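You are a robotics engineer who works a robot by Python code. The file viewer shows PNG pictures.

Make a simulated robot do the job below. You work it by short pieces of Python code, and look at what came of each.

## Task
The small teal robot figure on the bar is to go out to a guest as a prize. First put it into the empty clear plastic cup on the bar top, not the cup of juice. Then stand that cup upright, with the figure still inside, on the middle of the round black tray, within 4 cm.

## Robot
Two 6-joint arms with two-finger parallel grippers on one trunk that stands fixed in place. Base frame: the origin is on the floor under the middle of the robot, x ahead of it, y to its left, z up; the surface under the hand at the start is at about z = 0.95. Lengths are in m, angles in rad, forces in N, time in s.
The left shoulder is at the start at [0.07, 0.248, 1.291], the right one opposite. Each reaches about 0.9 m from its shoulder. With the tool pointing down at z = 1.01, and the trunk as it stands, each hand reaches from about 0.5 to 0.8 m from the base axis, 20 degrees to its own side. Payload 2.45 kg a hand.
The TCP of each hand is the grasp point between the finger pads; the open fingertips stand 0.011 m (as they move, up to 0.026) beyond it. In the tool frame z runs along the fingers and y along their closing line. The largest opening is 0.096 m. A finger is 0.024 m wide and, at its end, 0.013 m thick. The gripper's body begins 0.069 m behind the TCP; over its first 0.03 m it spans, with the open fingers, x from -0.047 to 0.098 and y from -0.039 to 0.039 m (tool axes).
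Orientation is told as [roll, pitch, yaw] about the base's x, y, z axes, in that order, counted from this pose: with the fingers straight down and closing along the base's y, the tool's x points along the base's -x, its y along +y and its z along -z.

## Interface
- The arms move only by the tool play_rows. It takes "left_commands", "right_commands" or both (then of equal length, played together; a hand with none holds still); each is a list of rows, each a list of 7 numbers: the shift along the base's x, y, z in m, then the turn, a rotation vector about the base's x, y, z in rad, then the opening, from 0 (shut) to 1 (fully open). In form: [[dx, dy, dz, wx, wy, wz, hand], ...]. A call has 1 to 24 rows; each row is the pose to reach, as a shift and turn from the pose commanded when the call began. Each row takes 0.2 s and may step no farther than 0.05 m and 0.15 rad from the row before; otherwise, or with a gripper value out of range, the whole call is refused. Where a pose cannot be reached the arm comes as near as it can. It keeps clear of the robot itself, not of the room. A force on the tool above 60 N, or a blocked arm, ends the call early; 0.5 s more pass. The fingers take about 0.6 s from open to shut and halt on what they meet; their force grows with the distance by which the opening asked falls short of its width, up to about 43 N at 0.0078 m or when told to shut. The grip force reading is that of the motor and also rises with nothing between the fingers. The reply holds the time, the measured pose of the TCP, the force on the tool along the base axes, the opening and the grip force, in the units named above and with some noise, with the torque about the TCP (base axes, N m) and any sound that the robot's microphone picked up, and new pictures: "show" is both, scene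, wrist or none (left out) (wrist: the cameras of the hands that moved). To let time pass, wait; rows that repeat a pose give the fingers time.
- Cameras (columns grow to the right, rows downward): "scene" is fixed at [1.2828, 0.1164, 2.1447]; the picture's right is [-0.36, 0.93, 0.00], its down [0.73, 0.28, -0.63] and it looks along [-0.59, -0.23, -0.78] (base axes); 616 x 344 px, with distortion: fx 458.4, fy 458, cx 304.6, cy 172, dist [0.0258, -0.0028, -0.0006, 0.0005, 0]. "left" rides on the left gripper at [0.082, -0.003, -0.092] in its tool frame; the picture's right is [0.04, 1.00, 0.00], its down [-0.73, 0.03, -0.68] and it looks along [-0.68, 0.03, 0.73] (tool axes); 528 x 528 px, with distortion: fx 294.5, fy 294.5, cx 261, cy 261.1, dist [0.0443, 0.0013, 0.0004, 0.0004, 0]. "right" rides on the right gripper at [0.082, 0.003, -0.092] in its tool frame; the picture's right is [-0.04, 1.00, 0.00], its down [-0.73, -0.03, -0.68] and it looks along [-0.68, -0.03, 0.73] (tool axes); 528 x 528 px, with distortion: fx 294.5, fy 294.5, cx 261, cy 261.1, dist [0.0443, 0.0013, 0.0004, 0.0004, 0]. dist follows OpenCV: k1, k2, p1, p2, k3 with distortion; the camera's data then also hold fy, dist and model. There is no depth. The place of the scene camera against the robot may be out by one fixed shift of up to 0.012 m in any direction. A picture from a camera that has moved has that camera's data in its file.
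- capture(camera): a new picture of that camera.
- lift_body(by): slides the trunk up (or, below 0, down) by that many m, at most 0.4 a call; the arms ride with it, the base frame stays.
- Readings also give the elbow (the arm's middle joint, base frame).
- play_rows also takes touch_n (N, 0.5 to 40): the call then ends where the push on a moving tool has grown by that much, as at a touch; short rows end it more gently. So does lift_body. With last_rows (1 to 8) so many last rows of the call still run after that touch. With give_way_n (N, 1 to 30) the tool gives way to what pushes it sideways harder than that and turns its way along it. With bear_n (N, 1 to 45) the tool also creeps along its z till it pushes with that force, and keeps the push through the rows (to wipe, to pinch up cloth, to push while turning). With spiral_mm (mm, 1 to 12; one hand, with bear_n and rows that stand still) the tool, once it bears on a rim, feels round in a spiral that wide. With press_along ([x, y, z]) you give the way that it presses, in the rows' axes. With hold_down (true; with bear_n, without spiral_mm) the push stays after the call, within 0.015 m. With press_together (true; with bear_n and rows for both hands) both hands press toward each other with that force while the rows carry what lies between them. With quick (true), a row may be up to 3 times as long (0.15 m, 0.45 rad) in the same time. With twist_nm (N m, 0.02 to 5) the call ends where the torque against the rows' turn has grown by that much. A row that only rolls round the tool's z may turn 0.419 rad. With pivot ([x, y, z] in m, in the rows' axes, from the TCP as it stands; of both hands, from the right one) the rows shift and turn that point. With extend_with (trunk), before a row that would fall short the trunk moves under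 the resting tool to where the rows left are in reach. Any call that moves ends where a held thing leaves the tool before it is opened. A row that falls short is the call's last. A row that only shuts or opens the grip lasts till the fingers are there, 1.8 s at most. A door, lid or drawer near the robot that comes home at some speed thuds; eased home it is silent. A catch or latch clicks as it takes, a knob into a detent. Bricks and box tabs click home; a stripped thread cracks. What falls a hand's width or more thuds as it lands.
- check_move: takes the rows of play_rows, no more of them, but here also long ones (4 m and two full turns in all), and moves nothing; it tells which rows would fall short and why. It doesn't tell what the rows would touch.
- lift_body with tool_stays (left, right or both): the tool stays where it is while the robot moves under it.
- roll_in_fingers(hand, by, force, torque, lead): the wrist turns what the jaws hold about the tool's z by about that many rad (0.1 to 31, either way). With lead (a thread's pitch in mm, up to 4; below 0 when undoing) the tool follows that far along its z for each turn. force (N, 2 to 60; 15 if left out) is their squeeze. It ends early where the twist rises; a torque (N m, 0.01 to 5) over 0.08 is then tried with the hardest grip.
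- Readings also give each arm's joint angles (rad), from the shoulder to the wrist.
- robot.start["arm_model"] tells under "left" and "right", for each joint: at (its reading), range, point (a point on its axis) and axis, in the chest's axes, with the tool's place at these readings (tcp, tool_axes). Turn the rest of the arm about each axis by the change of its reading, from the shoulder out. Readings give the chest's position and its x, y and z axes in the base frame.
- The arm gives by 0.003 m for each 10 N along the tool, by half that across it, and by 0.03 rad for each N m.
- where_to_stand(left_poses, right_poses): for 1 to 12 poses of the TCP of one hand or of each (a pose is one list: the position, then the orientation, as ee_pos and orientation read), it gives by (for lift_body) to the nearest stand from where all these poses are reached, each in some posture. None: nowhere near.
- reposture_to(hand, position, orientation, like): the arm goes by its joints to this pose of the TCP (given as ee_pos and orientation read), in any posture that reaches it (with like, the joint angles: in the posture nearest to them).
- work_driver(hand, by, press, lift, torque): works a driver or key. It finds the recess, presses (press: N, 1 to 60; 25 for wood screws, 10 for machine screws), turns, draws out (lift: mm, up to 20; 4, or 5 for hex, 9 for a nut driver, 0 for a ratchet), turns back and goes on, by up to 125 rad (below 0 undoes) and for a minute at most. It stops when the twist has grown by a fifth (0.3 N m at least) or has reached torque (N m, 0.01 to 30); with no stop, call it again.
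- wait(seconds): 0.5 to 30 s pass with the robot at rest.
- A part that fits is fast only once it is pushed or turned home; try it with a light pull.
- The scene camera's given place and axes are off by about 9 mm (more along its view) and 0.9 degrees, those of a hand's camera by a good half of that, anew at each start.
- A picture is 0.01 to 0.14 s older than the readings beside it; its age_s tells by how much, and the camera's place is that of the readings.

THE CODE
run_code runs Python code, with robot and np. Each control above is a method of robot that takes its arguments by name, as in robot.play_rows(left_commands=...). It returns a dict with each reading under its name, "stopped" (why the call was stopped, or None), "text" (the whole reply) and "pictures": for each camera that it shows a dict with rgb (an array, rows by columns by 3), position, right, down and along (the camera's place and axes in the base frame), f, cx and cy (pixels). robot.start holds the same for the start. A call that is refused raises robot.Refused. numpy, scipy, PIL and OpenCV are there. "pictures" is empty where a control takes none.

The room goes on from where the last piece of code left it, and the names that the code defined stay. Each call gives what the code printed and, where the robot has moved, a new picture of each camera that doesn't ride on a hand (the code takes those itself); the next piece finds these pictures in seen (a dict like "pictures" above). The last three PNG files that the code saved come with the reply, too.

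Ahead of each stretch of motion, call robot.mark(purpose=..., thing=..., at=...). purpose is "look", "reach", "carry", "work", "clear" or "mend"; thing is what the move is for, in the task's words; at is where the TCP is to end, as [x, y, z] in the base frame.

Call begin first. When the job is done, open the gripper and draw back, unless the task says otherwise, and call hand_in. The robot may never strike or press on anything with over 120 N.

Request:
begin()

```text
The code runs in /workdir/runs/start0.
time_s: 0.0
left_ee_pos: [0.5641, 0.2485, 1.2656]
left_orientation: [0.0, 0.002, -0.002]
left_wrist_force: [0.3, -0.3, -0.7]
left_torque: [0.01, -0.02, 0.02]
left_width: 0.096
left_finger_force: 0.2
left_joint angles: [2.649, 0.0, 0.0, 1.616, 0.0, -1.03, 0.0]
left_elbow: [0.2731, 0.2448, 1.607]
right_ee_pos: [0.5648, -0.2479, 1.3238]
right_orientation: [-0.001, 0.002, -0.001]
right_wrist_force: [0.8, 1.1, 0.3]
right_torque: [0.02, -0.01, -0.02]
right_width: 0.0959
right_finger_force: 0.1
right_joint angles: [2.704, 0.0, 0.0, 1.51, 0.0, -1.192, 0.0]
right_elbow: [0.2582, -0.2448, 1.6203]
trunk travel left (down, up): [-0.775, 0.065]
chest position: [0.0059, 0.0003, 1.2906]
chest axes: [[1.0, 0.0, -0.0038], [0.0, 1.0, 0.0], [0.0038, 0.0, 1.0]]
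at 0 s; pictures: scene
```

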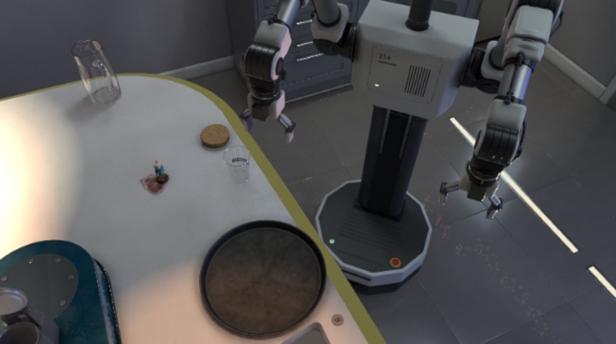

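```python
from PIL import Image
import cv2
print(robot.start.keys())
P={}
for c in ['scene','left','right']:
    r=robot.capture(camera=c)
    print(r.keys())
    p=r['pictures'][c]; P[c]=p
    print({k:v for k,v in p.items() if k!='rgb'})
    im=Image.fromarray(p['rgb'])
    if c=='scene': im=im.resize((616*3,344*3),Image.LANCZOS)
    else: im=im.resize((1056,1056),Image.LANCZOS)
    im.save(f'{c}0.png')
print(robot.start['arm_model'])
```

```text
dict_keys(['stopped', 'text', 'time_s', 'left_ee_pos', 'left_orientation', 'left_wrist_force', 'left_torque', 'left_width', 'left_finger_force', 'left_joint angles', 'left_elbow', 'right_ee_pos', 'right_orientation', 'right_wrist_force', 'right_torque', 'right_width', 'right_finger_force', 'right_joint angles', 'right_elbow', 'trunk travel left (down, up)', 'chest position', 'chest axes', 'pictures', 'arm_model'])
dict_keys(['stopped', 'text', 'taken', 'pictures'])
{'position': array([1.2828, 0.1164, 2.1447]), 'right': array([-0.3607,  0.9327,  0.    ]), 'down': array([ 0.7256,  0.2806, -0.6283]), 'along': array([-0.586 , -0.2266, -0.778 ]), 'f': 458.4, 'cx': 304.6, 'cy': 172.0, 'fy': 458.0, 'dist': array([ 0.0258, -0.0028, -0.0006,  0.0005,  0.    ]), 'model': 'radial', 'age_s': 0.04}
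dict_keys(['stopped', 'text', 'taken', 'pictures'])
{'position': array([0.4819, 0.2463, 1.3586]), 'right': array([-3.990e-02,  9.992e-01, -6.000e-04]), 'down': array([0.734 , 0.0297, 0.6785]), 'along': array([ 0.678 ,  0.0266, -0.7346]), 'f': 294.5, 'cx': 261.0, 'cy': 261.1, 'fy': 294.5, 'dist': array([0.0443, 0.0013, 0.0004, 0.0004, 0.    ]), 'model': 'radial', 'age_s': 0.035}
dict_keys(['stopped', 'text', 'taken', 'pictures'])
{'position': array([ 0.483 , -0.246 ,  1.4151]), 'right': array([0.0388, 0.9993, 0.0025]), 'down': array([ 0.7354, -0.0302,  0.677 ]), 'along': array([ 0.6765, -0.0245, -0.736 ]), 'f': 294.5, 'cx': 261.0, 'cy': 261.1, 'fy': 294.5, 'dist': array([0.0443, 0.0013, 0.0004, 0.0004, 0.    ]), 'model': 'radial', 'age_s': 0.03}
{'left': {'at': [2.64871, 0.0, 0.0, 1.61548, 0.0, -1.03044, 0.0], 'range': [[-1.15192, 2.96706], [-0.40143, 2.56563], [0.0, 0.0], [0.03491, 2.51327], [-2.86234, 2.86234], [-2.00713, 2.00713], [-3.00197, 3.00197]], 'point': [[0.0651, 0.1759, 0.0005], [0.0651, 0.2482, 0.0005], [0.1181, 0.2483, 0.1], [0.269, 0.2483, 0.3177], [0.3705, 0.2483, 0.2937], [0.5527, 0.2483, 0.186], [0.5531, 0.2483, 0.131]], 'axis': [[0.0, -1.0, 0.0], [-0.8828, 0.0, 0.4698], [0.0, 0.0, 0.0], [0.0, 1.0, -0.0001], [-0.8609, 0.0, 0.5087], [0.0, -1.0, 0.0], [-0.0066, 0.0, 1.0]], 'slides': [False, False, False, False, False, False, False], 'tcp': [0.5541, 0.2483, -0.0206], 'tool_axes': [[-1.0, 0.0, -0.0066], [0.0, 1.0, 0.0], [0.0066, 0.0, -1.0]]}, 'right': {'at': [2.70386, 0.00017, 0.0, 1.50971, 0.0, -1.19136, 0.0], 'range': [[-1.15192, 2.96706], [-0.40143, 2.56563], [0.0, 0.0], [0.03491, 2.51327], [-2.86234, 2.86234], [-2.00713, 2.00713], [-3.00197, 3.00197]], 'point': [[0.0651, -0.1759, 0.0005], [0.0651, -0.2482, 0.0005], [0.1125, -0.2482, 0.1028], [0.2512, -0.2483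, 0.3284], [0.3553, -0.2483, 0.321], [0.5523, -0.2483, 0.2439], [0.5527, -0.2483, 0.1889]], 'axis': [[0.0, -1.0, 0.0], [0.9073, 0.0, -0.4204], [0.0, 0.0, 0.0], [0.0, 1.0, 0.0001], [0.9313, 0.0, -0.3643], [0.0, -1.0, 0.0], [0.0066, 0.0, -1.0]], 'slides': [False, False, False, False, False, False, False], 'tcp': [0.5537, -0.2483, 0.0373], 'tool_axes': [[-1.0, 0.0, -0.0066], [0.0, 1.0, 0.0], [0.0066, 0.0, -1.0]]}}
at 0 s; pictures: scene0.png, left0.png, right0.png
```

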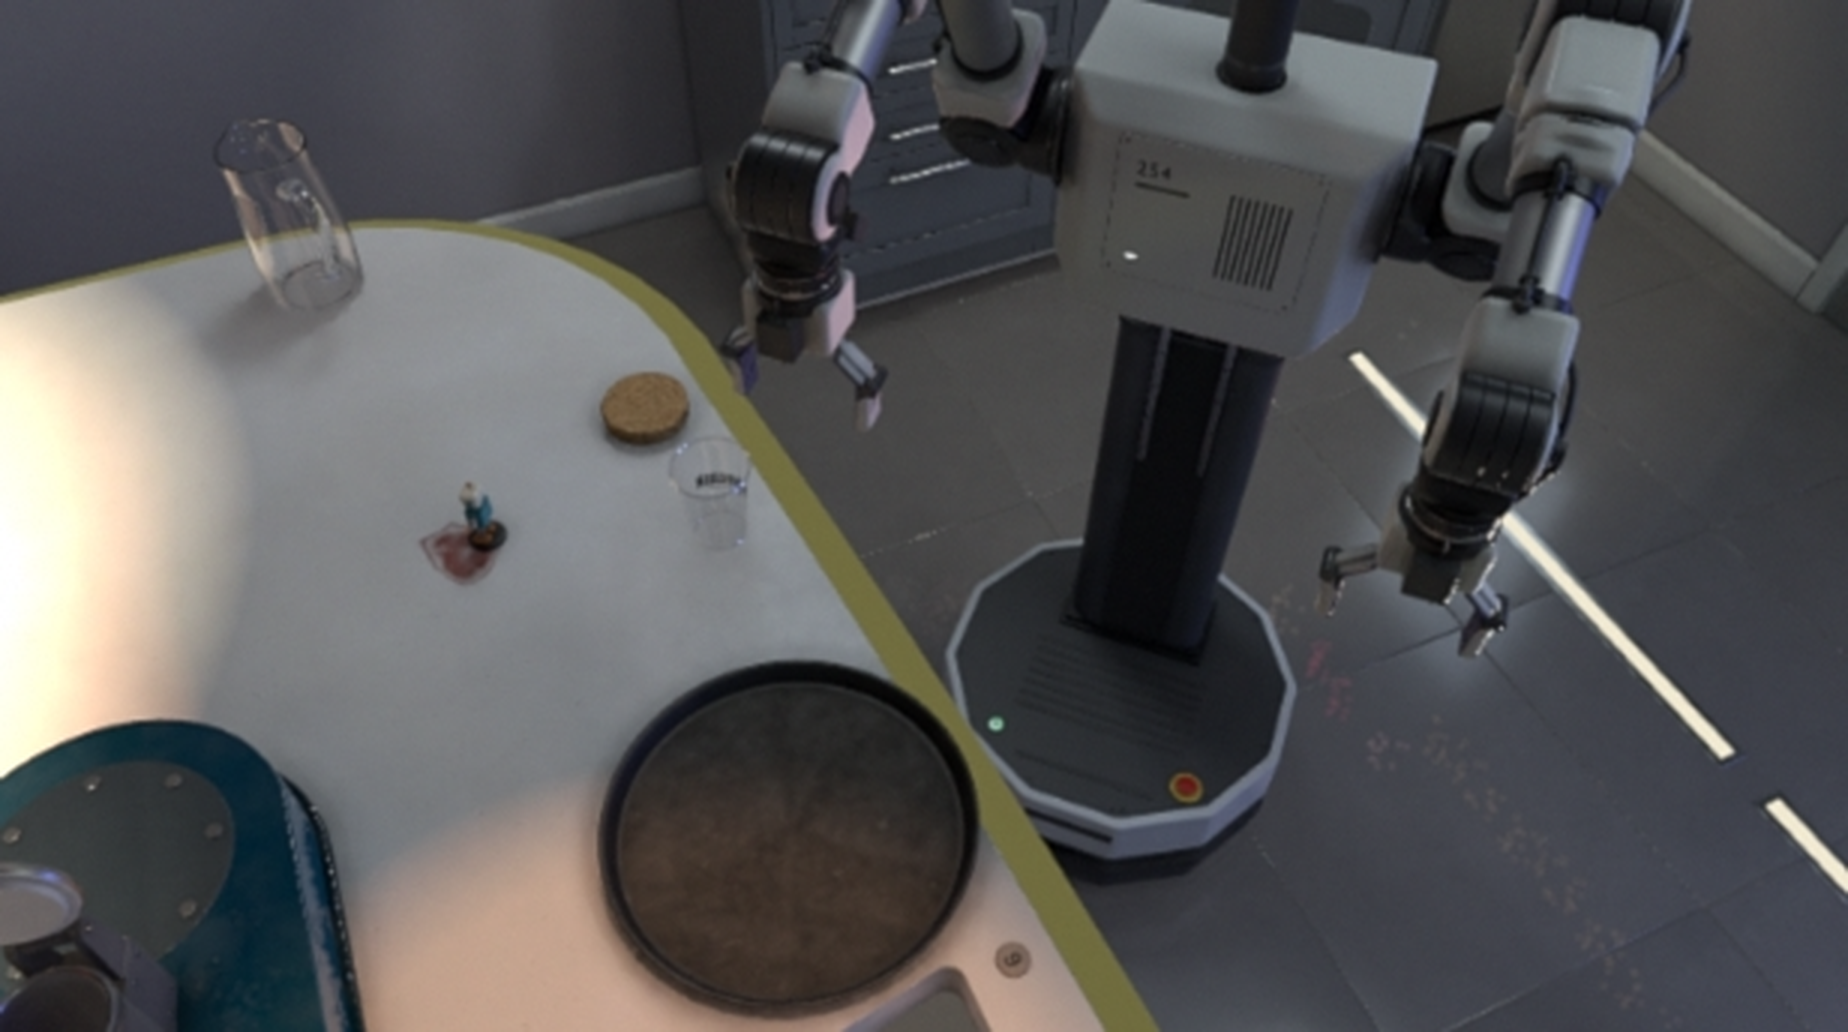

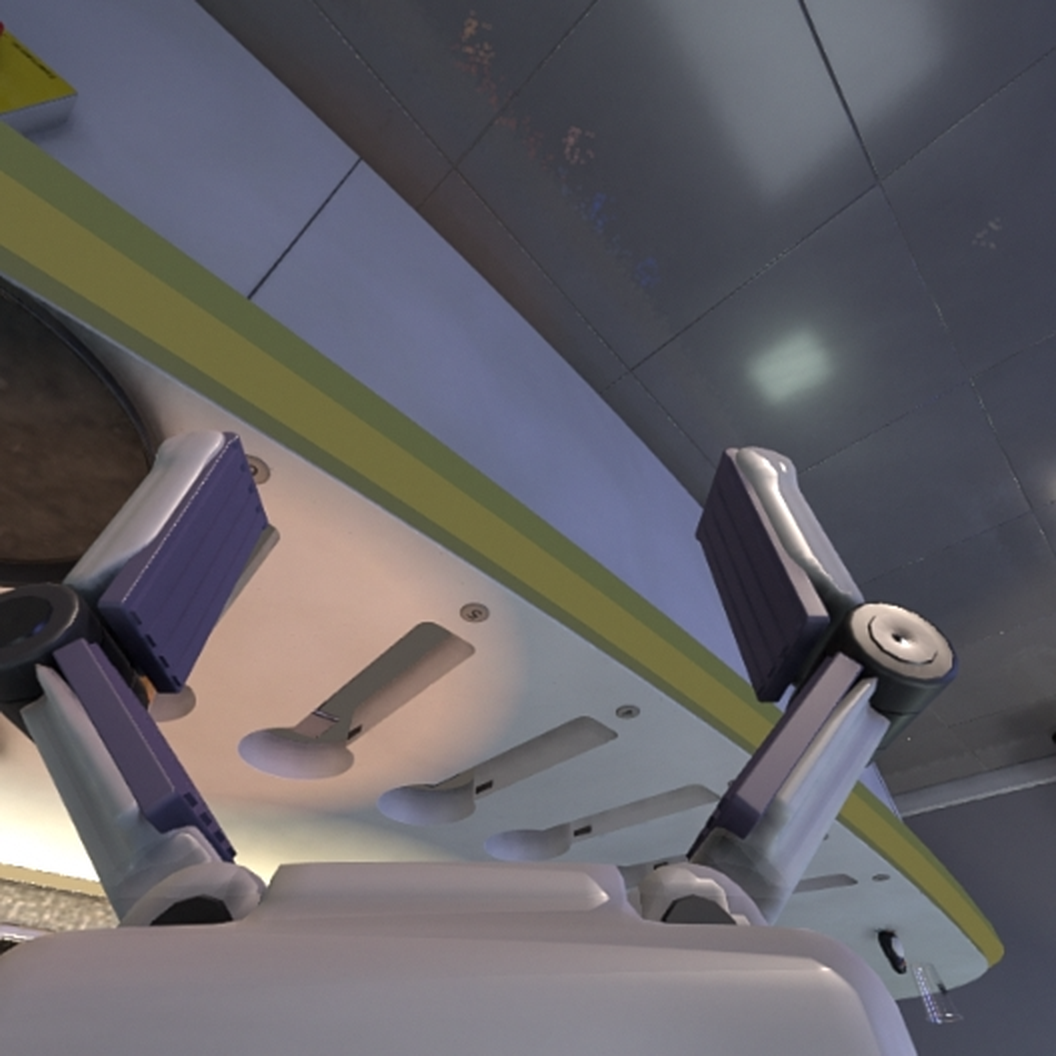

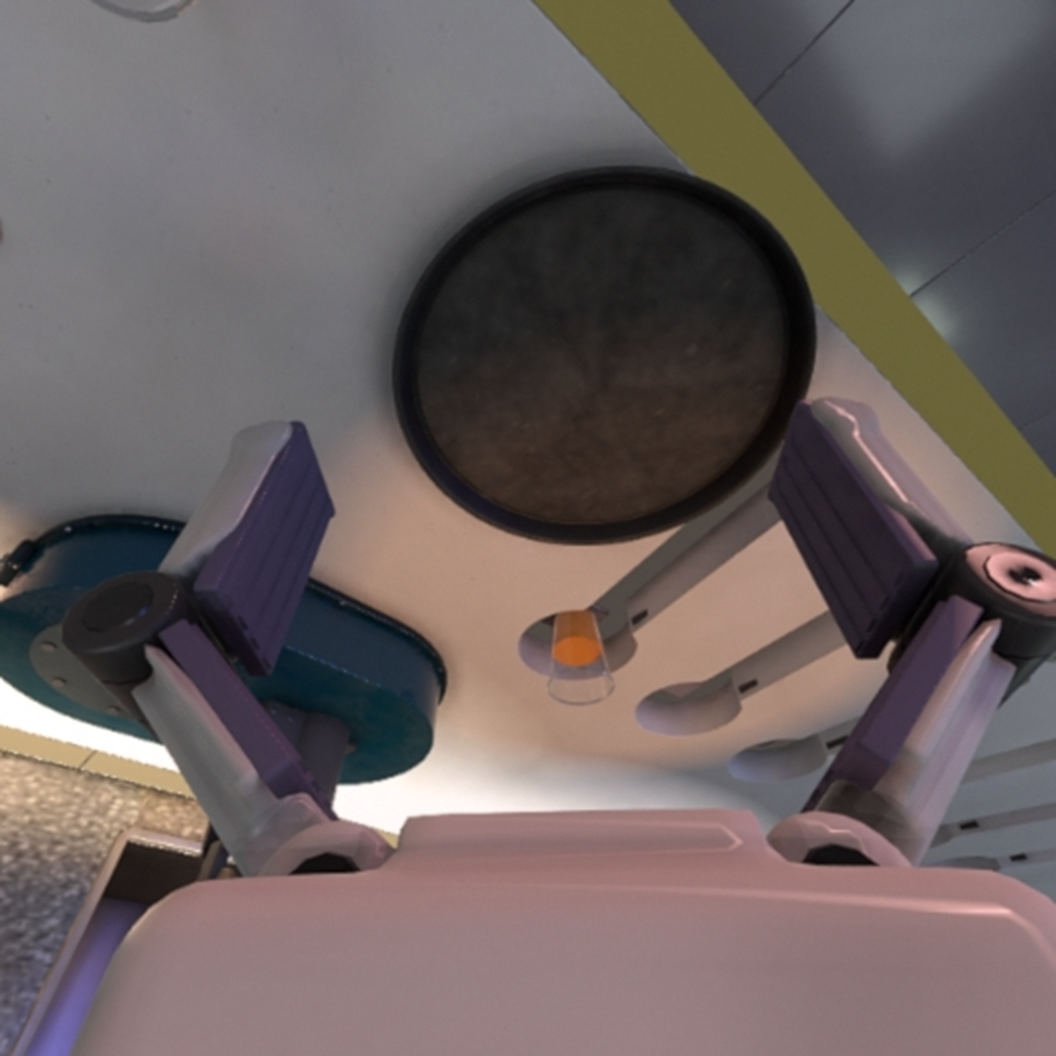

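```python
def K(p): return np.array([[p['f'],0,p['cx']],[0,p.get('fy',p['f']),p['cy']],[0,0,1]])
def ray(p,u,v):
    n=cv2.undistortPoints(np.array([[[u,v]]],float),K(p),np.array(p['dist'],float))[0,0]
    d=n[0]*p['right']+n[1]*p['down']+p['along']
    return d/np.linalg.norm(d)
def onz(p,u,v,z):
    d=ray(p,u,v); return p['position']+d*(z-p['position'][2])/d[2]
def proj(p,X):
    X=np.atleast_2d(X)-p['position']
    c=np.stack([X@p['right'],X@p['down'],X@p['along']],1)
    return cv2.projectPoints(c,np.zeros(3),np.zeros(3),K(p),np.array(p['dist'],float))[0][:,0]
def tri(obs):
    A=np.zeros((3,3));b=np.zeros(3)
    for p,u,v in obs:
        d=ray(p,u,v);M=np.eye(3)-np.outer(d,d);A+=M;b+=M@p['position']
    X=np.linalg.solve(A,b)
    return X,[np.linalg.norm(np.cross(X-p['position'],ray(p,u,v))) for p,u,v in obs]
def crop(p,x0,y0,x1,y1,s,name,gain=1.0):
    a=np.clip(p['rgb'][y0:y1,x0:x1].astype(float)*gain,0,255).astype(np.uint8)
    Image.fromarray(a).resize(((x1-x0)*s,(y1-y0)*s),Image.BICUBIC).save(name)
# average several scene frames
fr=[robot.capture(camera='scene')['pictures']['scene']['rgb'].astype(float) for i in range(6)]
S=dict(P['scene']);S['rgb']=np.mean(fr,0).astype(np.uint8)
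crop(S,130,140,190,205,16,'a.png',1.5)
crop(S,195,115,275,195,13,'b.png',1.5)
for n,(u,v) in dict(fig=(162,178.5),cup=(240.5,176),tray=(263,280),cork=(215,138)).items():
    print(n,onz(S,u,v,0.95))
print(onz(P['right'],302,178,0.95))
print(tri([(S,263,280),(P['right'],301,180)]))
print(tri([(S,337.5,320),(P['left'],128,235)]))
```

```text
fig [ 0.57882915 -0.66117936  0.95      ]
cup [ 0.47580551 -0.42420584  0.95      ]
tray [ 0.78945988 -0.19978534  0.95      ]
cork [ 0.35282291 -0.58521771  0.95      ]
[ 0.72171075 -0.18447542  0.95      ]
(array([ 0.76097417, -0.19615806,  0.89704679]), [np.float64(0.018762282772659813), np.float64(0.018762282772659827)])
(array([0.81632511, 0.02703539, 0.93908199]), [np.float64(0.004352689929778271), np.float64(0.004352689929778268)])
at 0 s; pictures: a.png, b.png
```

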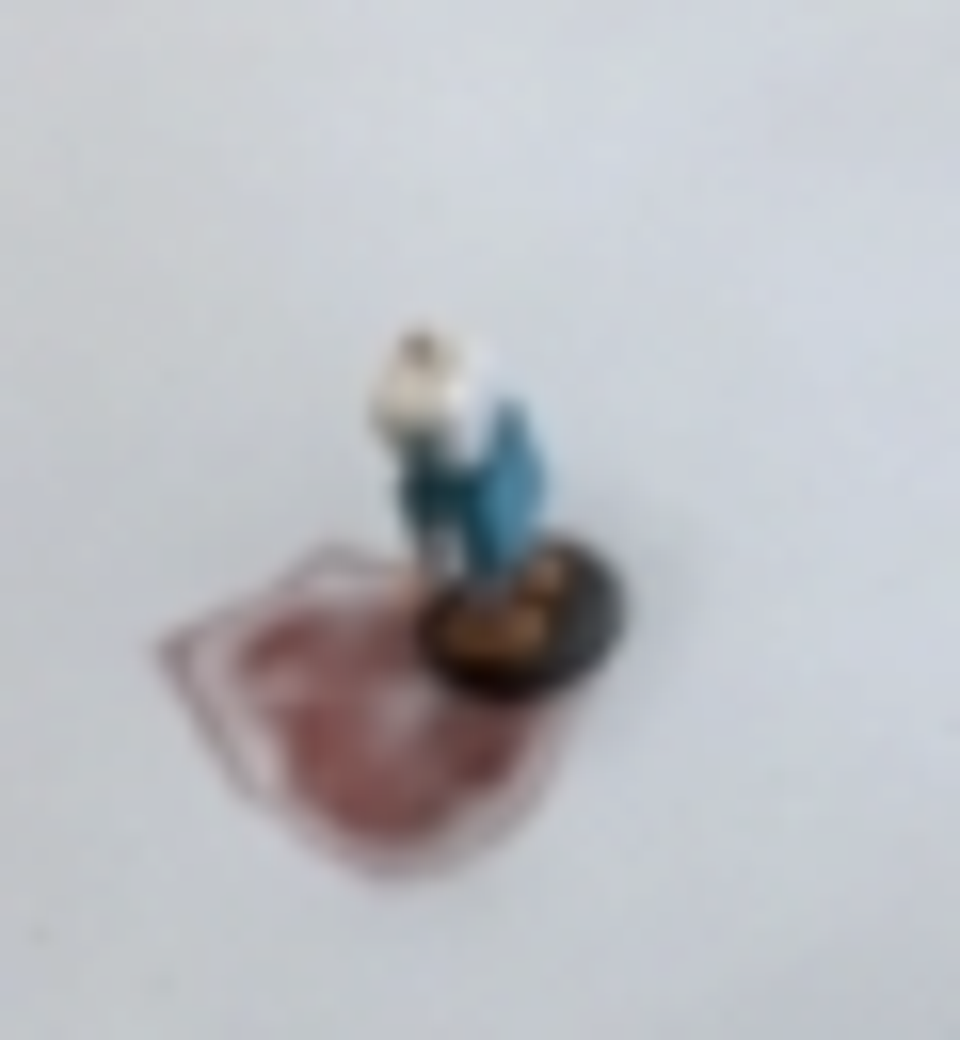

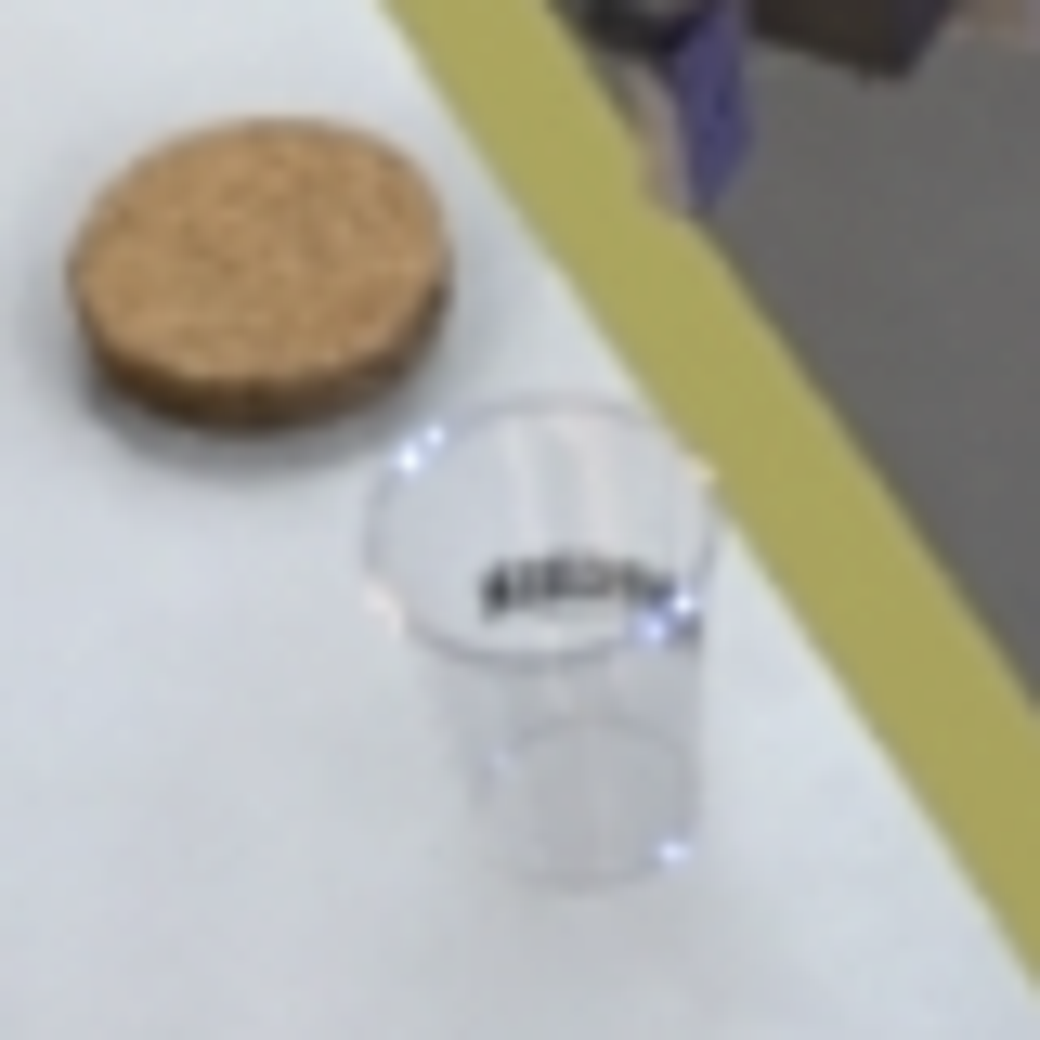

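```python
from scipy.optimize import least_squares
from scipy.ndimage import map_coordinates, gaussian_filter
def edgepts(p,c,r0,r1,angs):
    g=gaussian_filter(p['rgb'].astype(float).mean(2),0.6)
    out=[]
    for a in angs:
        rr=np.arange(r0,r1,0.2)
        v=map_coordinates(g,[c[1]+rr*np.sin(a),c[0]+rr*np.cos(a)],order=1)
        d=np.gradient(v);i=np.argmax(d)
        out.append([c[0]+rr[i]*np.cos(a),c[1]+rr[i]*np.sin(a)])
    return np.array(out)
def circ(X):
    f=lambda q:np.hypot(X[:,0]-q[0],X[:,1]-q[1])-q[2]
    s=least_squares(f,[X[:,0].mean(),X[:,1].mean(),0.1],loss='soft_l1',f_scale=0.001)
    return s.x,np.median(abs(f(s.x)))
eS=edgepts(S,(263,279),50,72,np.linspace(0,2*np.pi,72,endpoint=False))
eR=edgepts(P['right'],(302,178),80,120,np.linspace(0,2*np.pi,72,endpoint=False))
for z in [0.93,0.95,0.97,0.99]:
    print(z,circ(np.array([onz(S,u,v,z) for u,v in eS])),circ(np.array([onz(P['right'],u,v,z) for u,v in eR])))
def draw(p,pts,name,s=3,box=None,gain=1):
    a=np.clip(p['rgb'].astype(float)*gain,0,255).astype(np.uint8)
    x0,y0,x1,y1=box or (0,0,a.shape[1],a.shape[0])
    a=cv2.resize(a[y0:y1,x0:x1],None,fx=s,fy=s,interpolation=cv2.INTER_CUBIC)
    for u,v in pts: cv2.circle(a,(int(round((u-x0+.5)*s-.5)),int(round((v-y0+.5)*s-.5))),2,(255,0,0),-1)
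    Image.fromarray(a).save(name)
draw(S,eS,'a.png',6,(180,200,360,344),1.5)
draw(P['right'],eR,'b.png',4,(180,60,430,300),1.5)
# robot landmarks in the scene picture
pts=[]
for h in ['left','right']:
    t=np.array(robot.start[h+'_ee_pos'])
    for dy in (-.048,.048): pts.append(t+[0,dy,-0.011])
draw(S,proj(S,np.array(pts)),'c.png',5,(225,80,525,240),1.5)
```

```text
0.93 (array([ 0.76472407, -0.21491254,  0.18447977]), np.float64(0.0015415914481395204)) (array([ 0.77719218, -0.18558856,  0.19081195]), np.float64(0.00036311689235929423))
0.95 (array([ 0.77325308, -0.20945752,  0.18143968]), np.float64(0.0015167268372983933)) (array([ 0.76506363, -0.18807865,  0.18294505]), np.float64(0.0003480683774897547))
0.97 (array([ 0.7817821 , -0.20400251,  0.1783996 ]), np.float64(0.0014918677514544065)) (array([ 0.75293522, -0.19056871,  0.17507823]), np.float64(0.0003329236854982959))
0.99 (array([ 0.79031111, -0.19854752,  0.17535954]), np.float64(0.001467017728071257)) (array([ 0.74080698, -0.19305873,  0.16721151]), np.float64(0.00031767334804580494))
at 0 s; pictures: a.png, b.png, c.png
```

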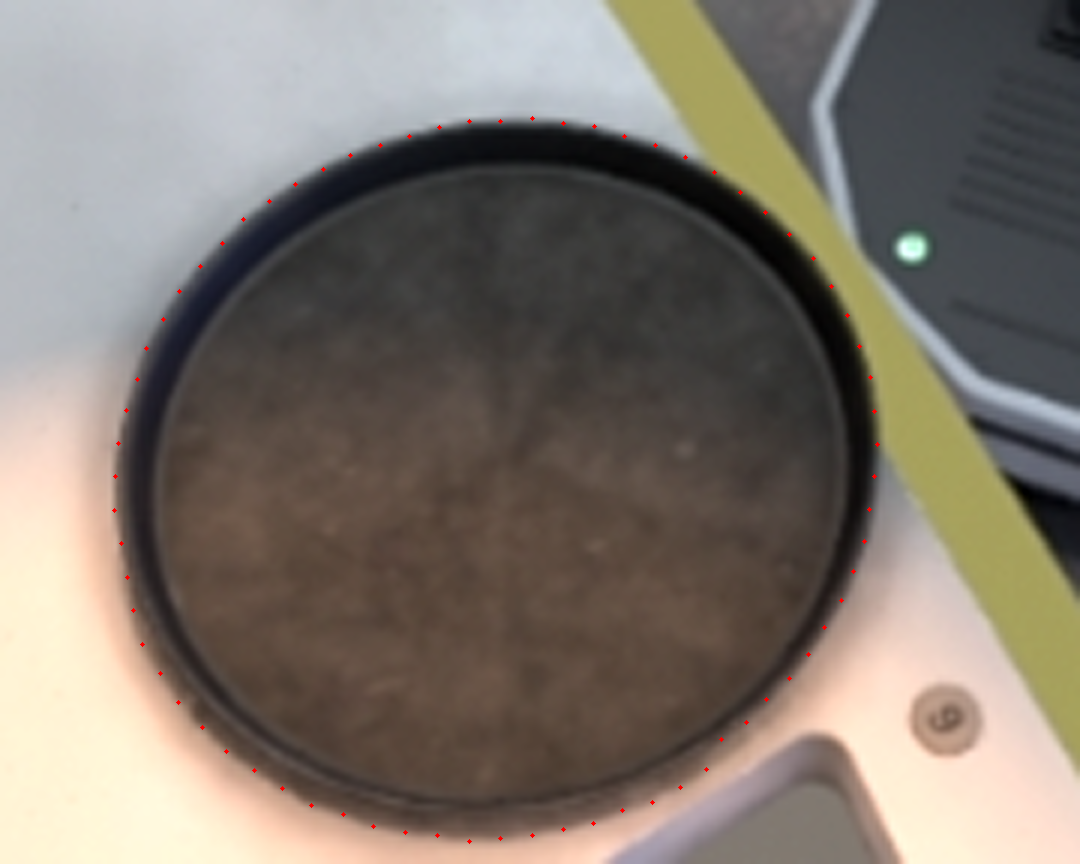

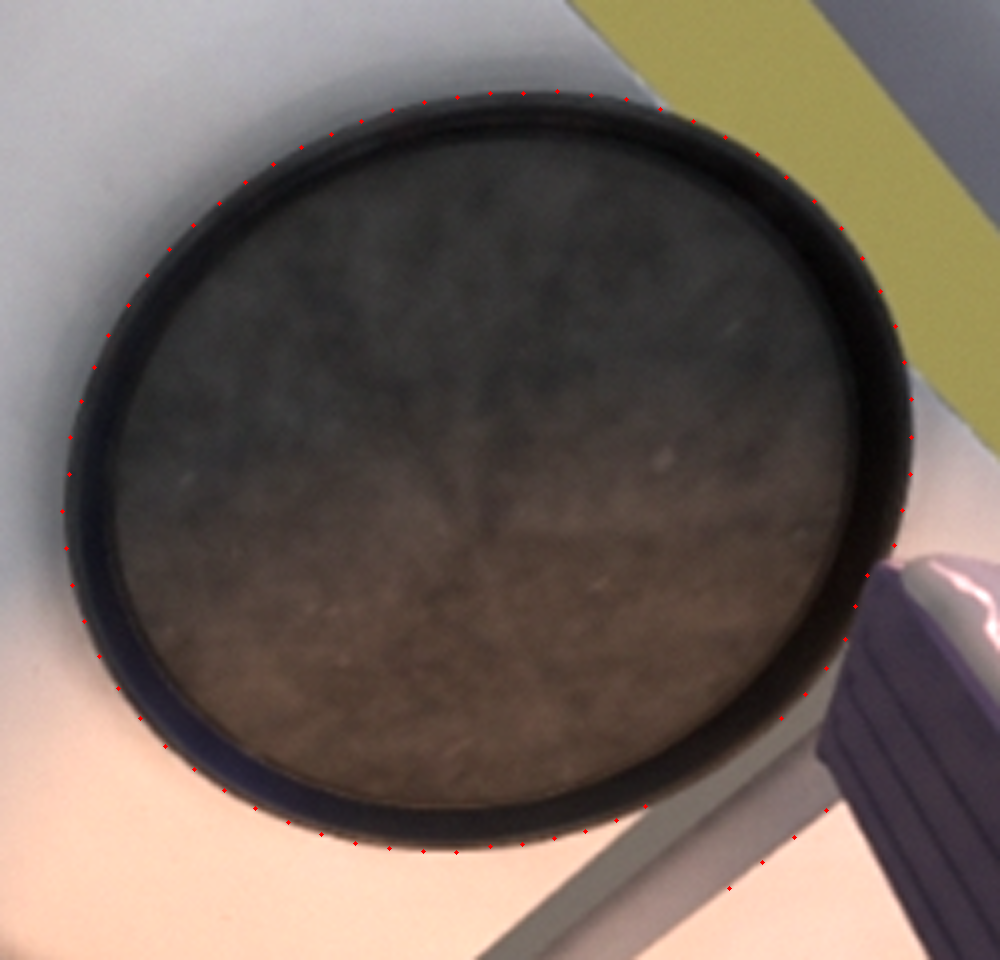

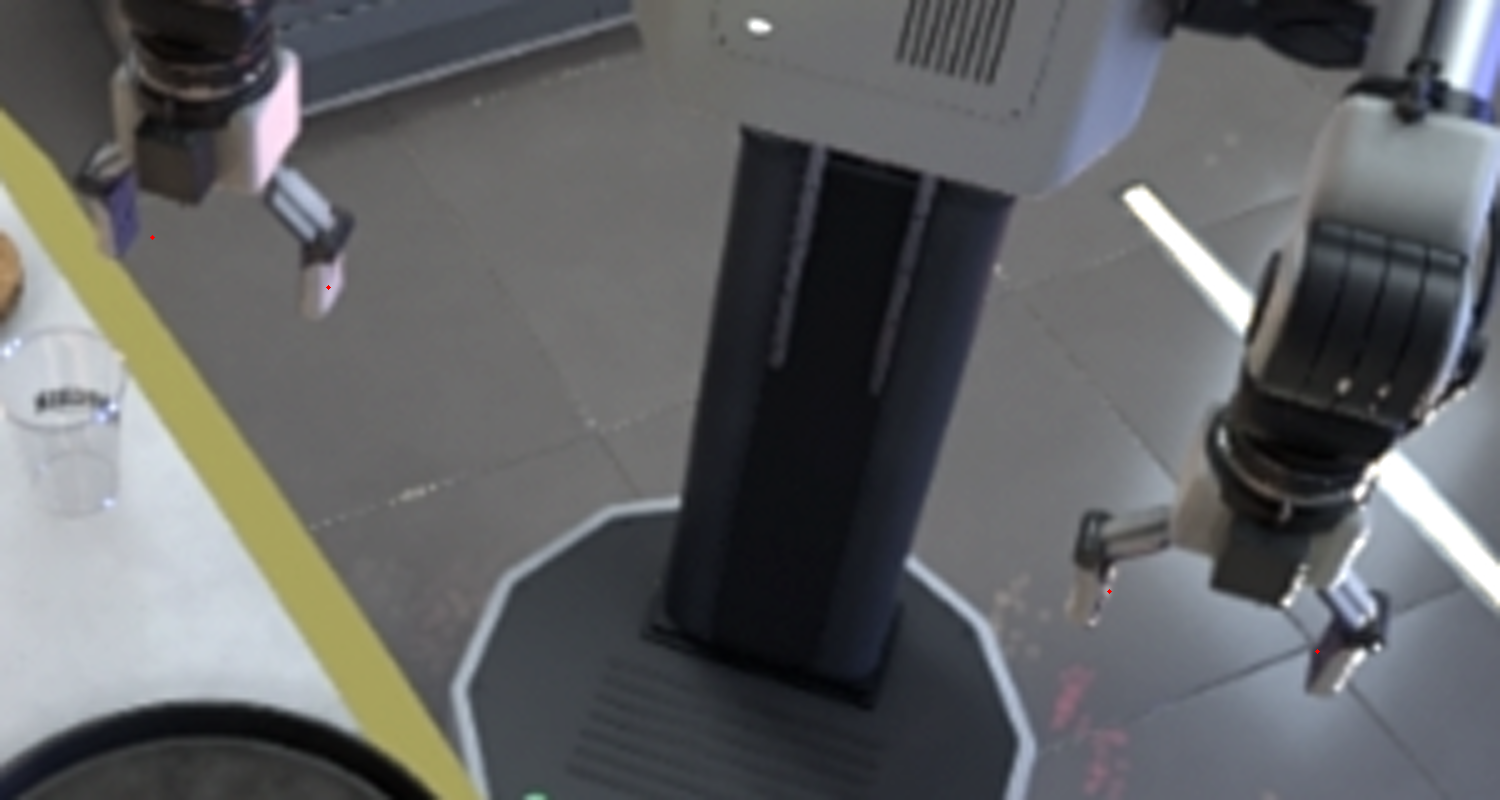

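```python
from scipy.spatial.transform import Rotation as Rot
def adj(p,q):
    R=Rot.from_rotvec(q[3:6]).as_matrix();o=dict(p)
    o['position']=p['position']+q[:3]
    for k in('right','down','along'):o[k]=R@p[k]
    return o
c5=lambda x,y:(225+(x+.5)/5-.5,80+(y+.5)/5-.5)
tips=np.array(pts)
obs=np.array([c5(1094,620),c5(1316,690),c5(120,254),c5(308,314)])
good=np.hypot(*(np.array([onz(P['right'],u,v,0.95)[:2] for u,v in eR])-[0.765,-0.188]).T)<0.187
def res(q):
    s=adj(S,q[:6]);r=adj(P['right'],q[6:12]);l=adj(P['left'],q[12:18]);cx,cy,rad,zt=q[18:22]
    o=[q[:3]/0.008,q[3:6]/0.01,q[6:9]/0.003,q[9:12]/0.005,q[12:15]/0.003,q[15:18]/0.005,((proj(s,tips)-obs)/1.0).ravel()]
    A=np.array([onz(s,u,v,zt+0.02) for u,v in eS[36::3]]);B=np.array([onz(r,u,v,zt+0.02) for u,v in eR[good][::3]])
    o+=[(np.hypot(A[:,0]-cx,A[:,1]-cy)-rad)/0.003,(np.hypot(B[:,0]-cx,B[:,1]-cy)-rad)/0.002]
    o+=[(onz(s,337.2,319.5,zt)-onz(l,127.5,234.5,zt))[:2]/0.003,[(zt-0.95)/0.008]]
    return np.concatenate(o)
sol=least_squares(res,np.r_[np.zeros(18),0.76,-0.19,0.18,0.95]);print(sol.x.round(4),sol.cost)
S2=adj(S,sol.x[:6]);zt=sol.x[21]
ca=lambda x,y:(130+(x+.5)/16-.5,140+(y+.5)/16-.5)
cb=lambda x,y:(195+(x+.5)/13-.5,115+(y+.5)/13-.5)
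fb=onz(S2,*ca(520,618),zt+0.003);print('fig base',fb,np.linalg.norm(onz(S2,*ca(415,630),zt)-onz(S2,*ca(625,605),zt)))
for h in(0.05,0.06,0.07,0.08,0.09):print(h,(proj(S2,[fb[0],fb[1],zt+h])[0]-[130,140]+.5)*16)
cbm=onz(S2,*cb(592,802),zt);print('cup',cbm,np.linalg.norm(onz(S2,*cb(485,810),zt)-onz(S2,*cb(700,795),zt)))
for h in(0.09,0.1,0.11,0.12):print(h,(proj(S2,[cbm[0],cbm[1],zt+h])[0]-[195,115]+.5)*13,np.linalg.norm(onz(S2,*cb(368,545),zt+h)-onz(S2,*cb(718,515),zt+h)))
print(robot.where_to_stand(right_poses=[[fb[0],fb[1],1.0,0,0,-0.6],[fb[0],fb[1],1.17,0,0,-0.6],[cbm[0],cbm[1],1.17,0,0,-0.6],[cbm[0],cbm[1],1.0,0,0,-0.6],[0.755,-0.19,1.03,0,0,0],[0.755,-0.19,1.14,0,0,0]])['text'])
```

```text
[-1.520e-02 -3.300e-03 -1.350e-02  5.700e-03  1.130e-02 -7.000e-04
  1.900e-03 -3.200e-03  1.000e-03 -1.600e-03 -2.800e-03 -2.700e-03
 -7.000e-04  1.300e-03 -1.300e-03  2.200e-03  1.900e-03  7.000e-04
  7.545e-01 -1.965e-01  1.737e-01  9.547e-01] 15.206699143435683
fig base [ 0.55892184 -0.64650558  0.95768088] 0.04181854274359655
0.05 [465.82037984 471.15107816]
0.06 [453.7983442  438.78911089]
0.07 [441.64449584 406.07865953]
0.08 [429.35661694 373.01395284]
0.09 [416.93243901 339.58908918]
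cup [ 0.45647775 -0.41559272  0.95468088] 0.05410544585039022
0.09 [555.48968116 568.88408761] 0.08444841658949516
0.1 [551.13758426 541.49785792] 0.08367116801894596
0.11 [546.73722962 513.81298875] 0.08289391944839701
0.12 [542.2877957  485.82447294] 0.08211667087784776
by: None
at 0 s; pictures: scene
```

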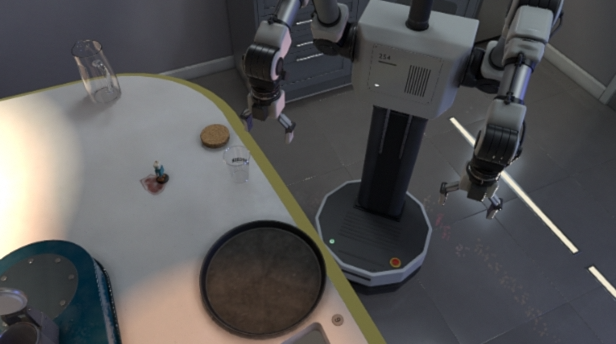

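```python
poses=[[fb[0],fb[1],1.0,0,0,-0.6],[fb[0],fb[1],1.17,0,0,-0.6],[cbm[0],cbm[1],1.17,0,0,-0.6],[cbm[0],cbm[1],1.0,0,0,-0.6],[0.755,-0.19,1.03,0,0,0],[0.755,-0.19,1.14,0,0,0]]
for p_ in poses: print(np.round(p_,3),robot.where_to_stand(right_poses=[[float(x) for x in p_]])['text'])
R0=np.diag([-1.,1,-1])
def Rof(o): return Rot.from_euler('xyz',o).as_matrix()@R0
M=robot.start['arm_model']['right']
chest=np.array(robot.start['chest position']);CA=np.array(robot.start['chest axes'])
def fk(q,dz=0):
    R=np.eye(3);t=np.zeros(3);pts=[]
    for i in range(7):
        a=np.array(M['axis'][i]);p=np.array(M['point'][i]);pts.append(R@p+t)
        if np.linalg.norm(a)<.5: continue
        Ri=Rot.from_rotvec(a/np.linalg.norm(a)*(q[i]-M['at'][i])).as_matrix()
        t=t+R@(p-Ri@p);R=R@Ri
    W=CA.T if False else CA
    f=lambda x:chest+[0,0,dz]+CA.T@x
    return f(R@np.array(M['tcp'])+t),CA.T@R@np.array(M['tool_axes']).T,[f(p) for p in pts]
print(fk(M['at'])[:2])
lo=np.array(M['range'])[:,0]-1e-6;hi=np.array(M['range'])[:,1]+1e-6
def ik(pos,o,q0=None,dz=0):
    q0=np.array(M['at']) if q0 is None else q0
    Rt=Rof(o)
    def f(q):
        p,R,_=fk(q,dz);return np.r_[p-pos,0.2*Rot.from_matrix(R@Rt.T).as_rotvec()]
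    s=least_squares(f,q0,bounds=(lo,hi));return s.x,np.linalg.norm(s.fun)
for dz in(0,-0.1):
  for p_ in poses:
    q,e=ik(np.array(p_[:3]),p_[3:],dz=dz);print(dz,np.round(p_,2),q.round(2),round(e,4),fk(q,dz)[2][3].round(2))
```

```text
[ 0.559 -0.647  1.     0.     0.    -0.6  ] by: 0.0
[ 0.559 -0.647  1.17   0.     0.    -0.6  ] by: 0.0
[ 0.456 -0.416  1.17   0.     0.    -0.6  ] by: 0.0
[ 0.456 -0.416  1.     0.     0.    -0.6  ] by: 0.0
[ 0.755 -0.19   1.03   0.     0.     0.   ] by: None
[ 0.755 -0.19   1.14   0.     0.     0.   ] by: None
(array([ 0.55974174, -0.248     ,  1.32579594]), array([[-1.00002508,  0.        ,  0.0028    ],
       [ 0.        ,  1.        ,  0.        ],
       [-0.0028    ,  0.        , -1.00002508]]))
0 [ 0.56 -0.65  1.    0.    0.   -0.6 ] [ 1.98  0.77  0.    0.98 -0.36 -0.92  0.1 ] 0.0 [ 0.33 -0.51  1.37]
0 [ 0.56 -0.65  1.17  0.    0.   -0.6 ] [ 2.33  0.77  0.    0.98 -0.53 -1.23  0.18] 0.0 [ 0.29 -0.51  1.45]
0 [ 0.46 -0.42  1.17  0.    0.   -0.6 ] [ 2.77  0.65  0.    1.99 -0.82 -0.88  0.93] 0.0 [ 0.21 -0.48  1.56]
0 [ 0.46 -0.42  1.    0.    0.   -0.6 ] [ 2.34  0.65  0.    1.99 -1.11 -0.49  1.16] 0.0 [ 0.31 -0.48  1.48]
0 [ 0.76 -0.19  1.03  0.    0.    0.  ] [ 1.69 -0.09  0.    0.43  0.01 -1.25  0.08] 0.0029 [ 0.45 -0.22  1.3 ]
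0 [ 0.76 -0.19  1.14  0.    0.    0.  ] [ 1.85 -0.09  0.    0.45  0.02 -1.4   0.08] 0.0034 [ 0.44 -0.22  1.37]
-0.1 [ 0.56 -0.65  1.    0.    0.   -0.6 ] [ 2.22  0.78  0.    1.02 -0.5  -1.09  0.17] 0.0 [ 0.3  -0.51  1.33]
-0.1 [ 0.56 -0.65  1.17  0.    0.   -0.6 ] [ 2.4   0.71  0.    0.81 -0.5  -1.47  0.13] 0.0 [ 0.29 -0.49  1.38]
-0.1 [ 0.46 -0.42  1.17  0.    0.   -0.6 ] [ 2.93  0.57  0.    1.87 -0.63 -1.1   0.78] 0.0 [ 0.17 -0.45  1.49]
-0.1 [ 0.46 -0.42  1.    0.    0.   -0.6 ] [ 2.61  0.68  0.    2.02 -0.95 -0.72  1.03] 0.0 [ 0.25 -0.48  1.43]
-0.1 [ 0.76 -0.19  1.03  0.    0.    0.  ] [ 1.84 -0.09  0.    0.44  0.02 -1.39  0.08] 0.0027 [ 0.44 -0.22  1.26]
-0.1 [ 0.76 -0.19  1.14  0.    0.    0.  ] [ 1.94 -0.08  0.    0.31  0.03 -1.59  0.08] 0.0109 [ 0.43 -0.22  1.3 ]
at 0 s; pictures: scene
```

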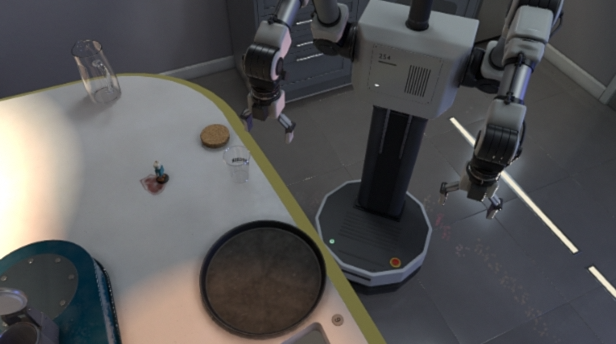

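```python
cmd={'p':np.array([0.5645,-0.248,1.3238]),'R':Rot.identity(),'g':1.0}
def ori(yaw,pitch=0,roll=0): return Rot.from_euler('xyz',[roll,pitch,yaw])
def mkrows(way,R1=None,g1=None,step=0.04,n=None,ease=True):
    way=[cmd['p']]+[np.array(w,float) for w in way]
    W=np.array(way)
    if len(W)>2:  # round the corners
        for _ in range(3):
            Q=[W[0]]
            for i in range(len(W)-1):
                if i>0:Q.append(.75*W[i]+.25*W[i+1])
                if i<len(W)-2:Q.append(.25*W[i]+.75*W[i+1])
            Q.append(W[-1]);W=np.array(Q)
    s=np.r_[0,np.cumsum(np.linalg.norm(np.diff(W,axis=0),axis=1))]
    R1=cmd['R'] if R1 is None else R1;g1=cmd['g'] if g1 is None else g1
    rv=(R1*cmd['R'].inv()).as_rotvec()
    if n is None:n=int(max(2,np.ceil(1.3*max(s[-1]/step,np.linalg.norm(rv)/0.13))))
    t=np.arange(1,n+1)/n
    u=(0.5*t+0.5*(3*t**2-2*t**3)) if ease else t
    rows=[]
    for k in u:
        p=np.array([np.interp(k*s[-1],s,W[:,j]) for j in range(3)]) if s[-1]>1e-9 else W[0]
        rows.append([*(p-cmd['p']),*(rv*k),cmd['g']+(g1-cmd['g'])*k])
    return [[float(x) for x in r] for r in rows]
def play(rows,**kw):
    r=robot.play_rows(right_commands=rows,**kw)
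    if r['stopped']:
        cmd['p']=np.array(r['right_ee_pos']);cmd['R']=Rot.from_euler('xyz',r['right_orientation'])
    else:
        cmd['p']=cmd['p']+rows[-1][:3];cmd['R']=Rot.from_rotvec(rows[-1][3:6])*cmd['R']
    cmd['g']=rows[-1][6]
    print('stopped',r['stopped'],'cmd',cmd['p'].round(4))
    print('\n'.join(l for l in r['text'].split('\n') if not l.startswith(('left','chest','trunk'))))
    return r
def shot(name=None,n=3):
    ps=[robot.capture(camera='right')['pictures']['right'] for i in range(n)]
    p=dict(ps[-1]);p['rgb']=np.mean([q['rgb'] for q in ps],0).astype(np.uint8)
    for k in('position','right','down','along'):p[k]=np.mean([q[k] for q in ps],0)
    if name:Image.fromarray(p['rgb']).resize((1056,1056),Image.BICUBIC).save(name)
    return p
tgt=[0.545,-0.575,1.17]
rows=mkrows([tgt],ori(-0.45),0.75)
print(robot.check_move(right_commands=rows)['text'])
robot.mark(purpose='reach',thing='small teal robot figure',at=tgt)
r=play(rows)
H1=shot('h1.png')
print(proj(H1,fb)*2)
```

```text
every row is in reach
stopped None cmd [ 0.545 -0.575  1.17 ]
time_s: 3.7
right_ee_pos: [0.5439, -0.5748, 1.1698]
right_orientation: [0.0, 0.003, -0.449]
right_wrist_force: [0.2, 0.6, 0.0]
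right_torque: [-0.02, 0.02, -0.01]
right_width: 0.0722
right_finger_force: 0.0
right_joint angles: [2.512, 0.752, 0.0, 1.34, -0.66, -1.114, 0.274]
right_elbow: [0.2563, -0.5056, 1.4939]
right joints allow a turn about the tool's z of: [2.618, -3.142]
[[414.65875711 305.29049331]]
at 4 s; pictures: scene, h1.png
```

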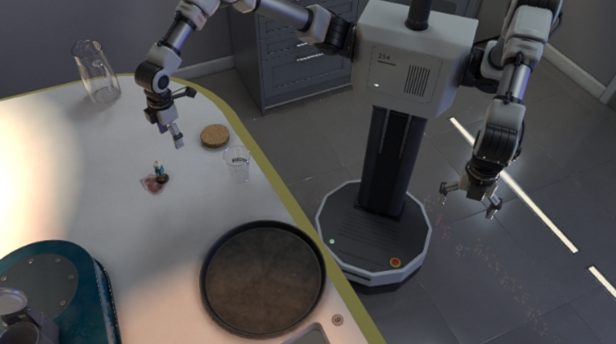

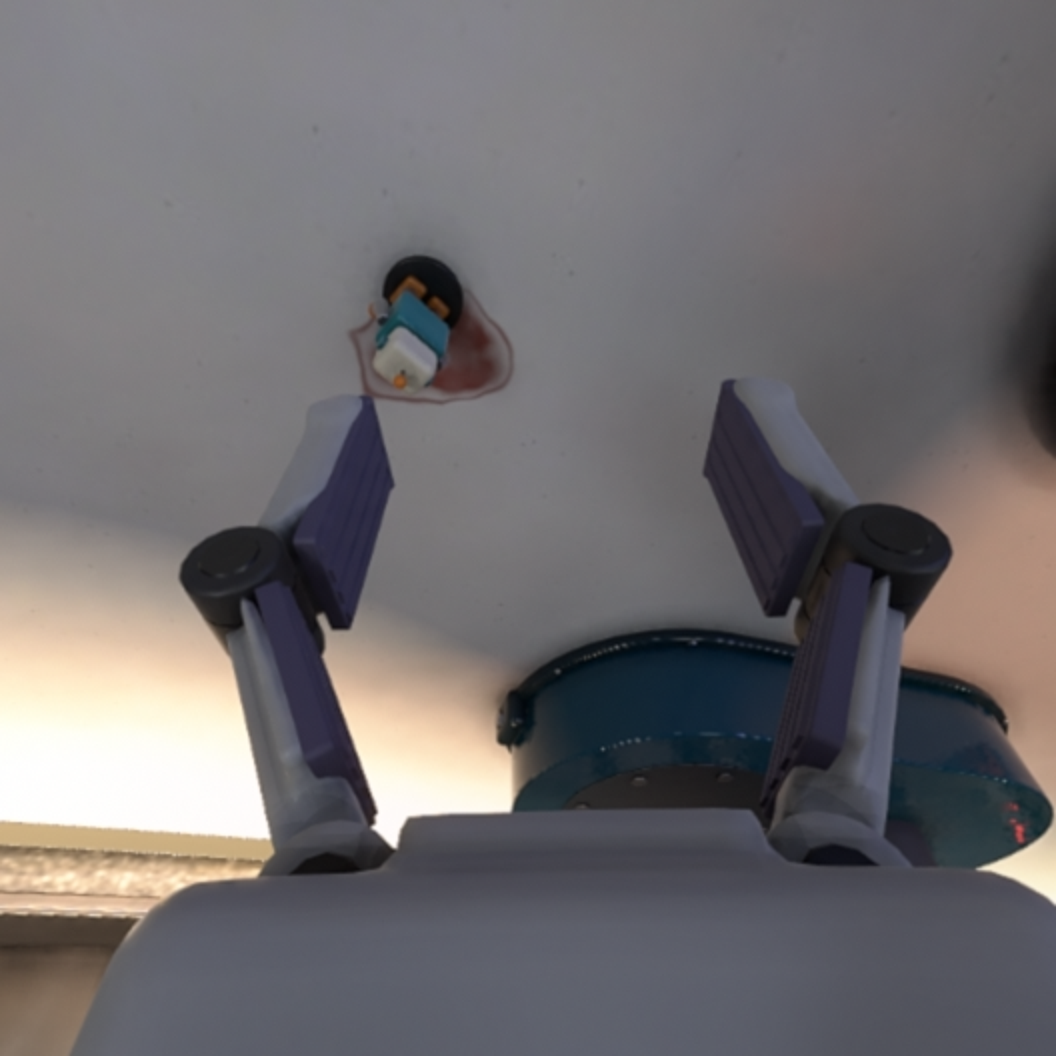

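```python
crop(H1,170,115,250,205,12,'a.png',1.5)
fr=[robot.capture(camera='scene')['pictures']['scene']['rgb'].astype(float) for i in range(4)]
Sb=dict(S2);Sb['rgb']=np.mean(fr,0).astype(np.uint8)
t=np.array(r['right_ee_pos']);Rr=Rof(r['right_orientation'])
draw(Sb,proj(Sb,np.array([t+Rr@[0,s*0.036,0.018] for s in(-1,1)]+[H1['position']])),'b.png',8,(125,70,235,200),1.5)
```

```text
at 4 s; pictures: a.png, b.png
```

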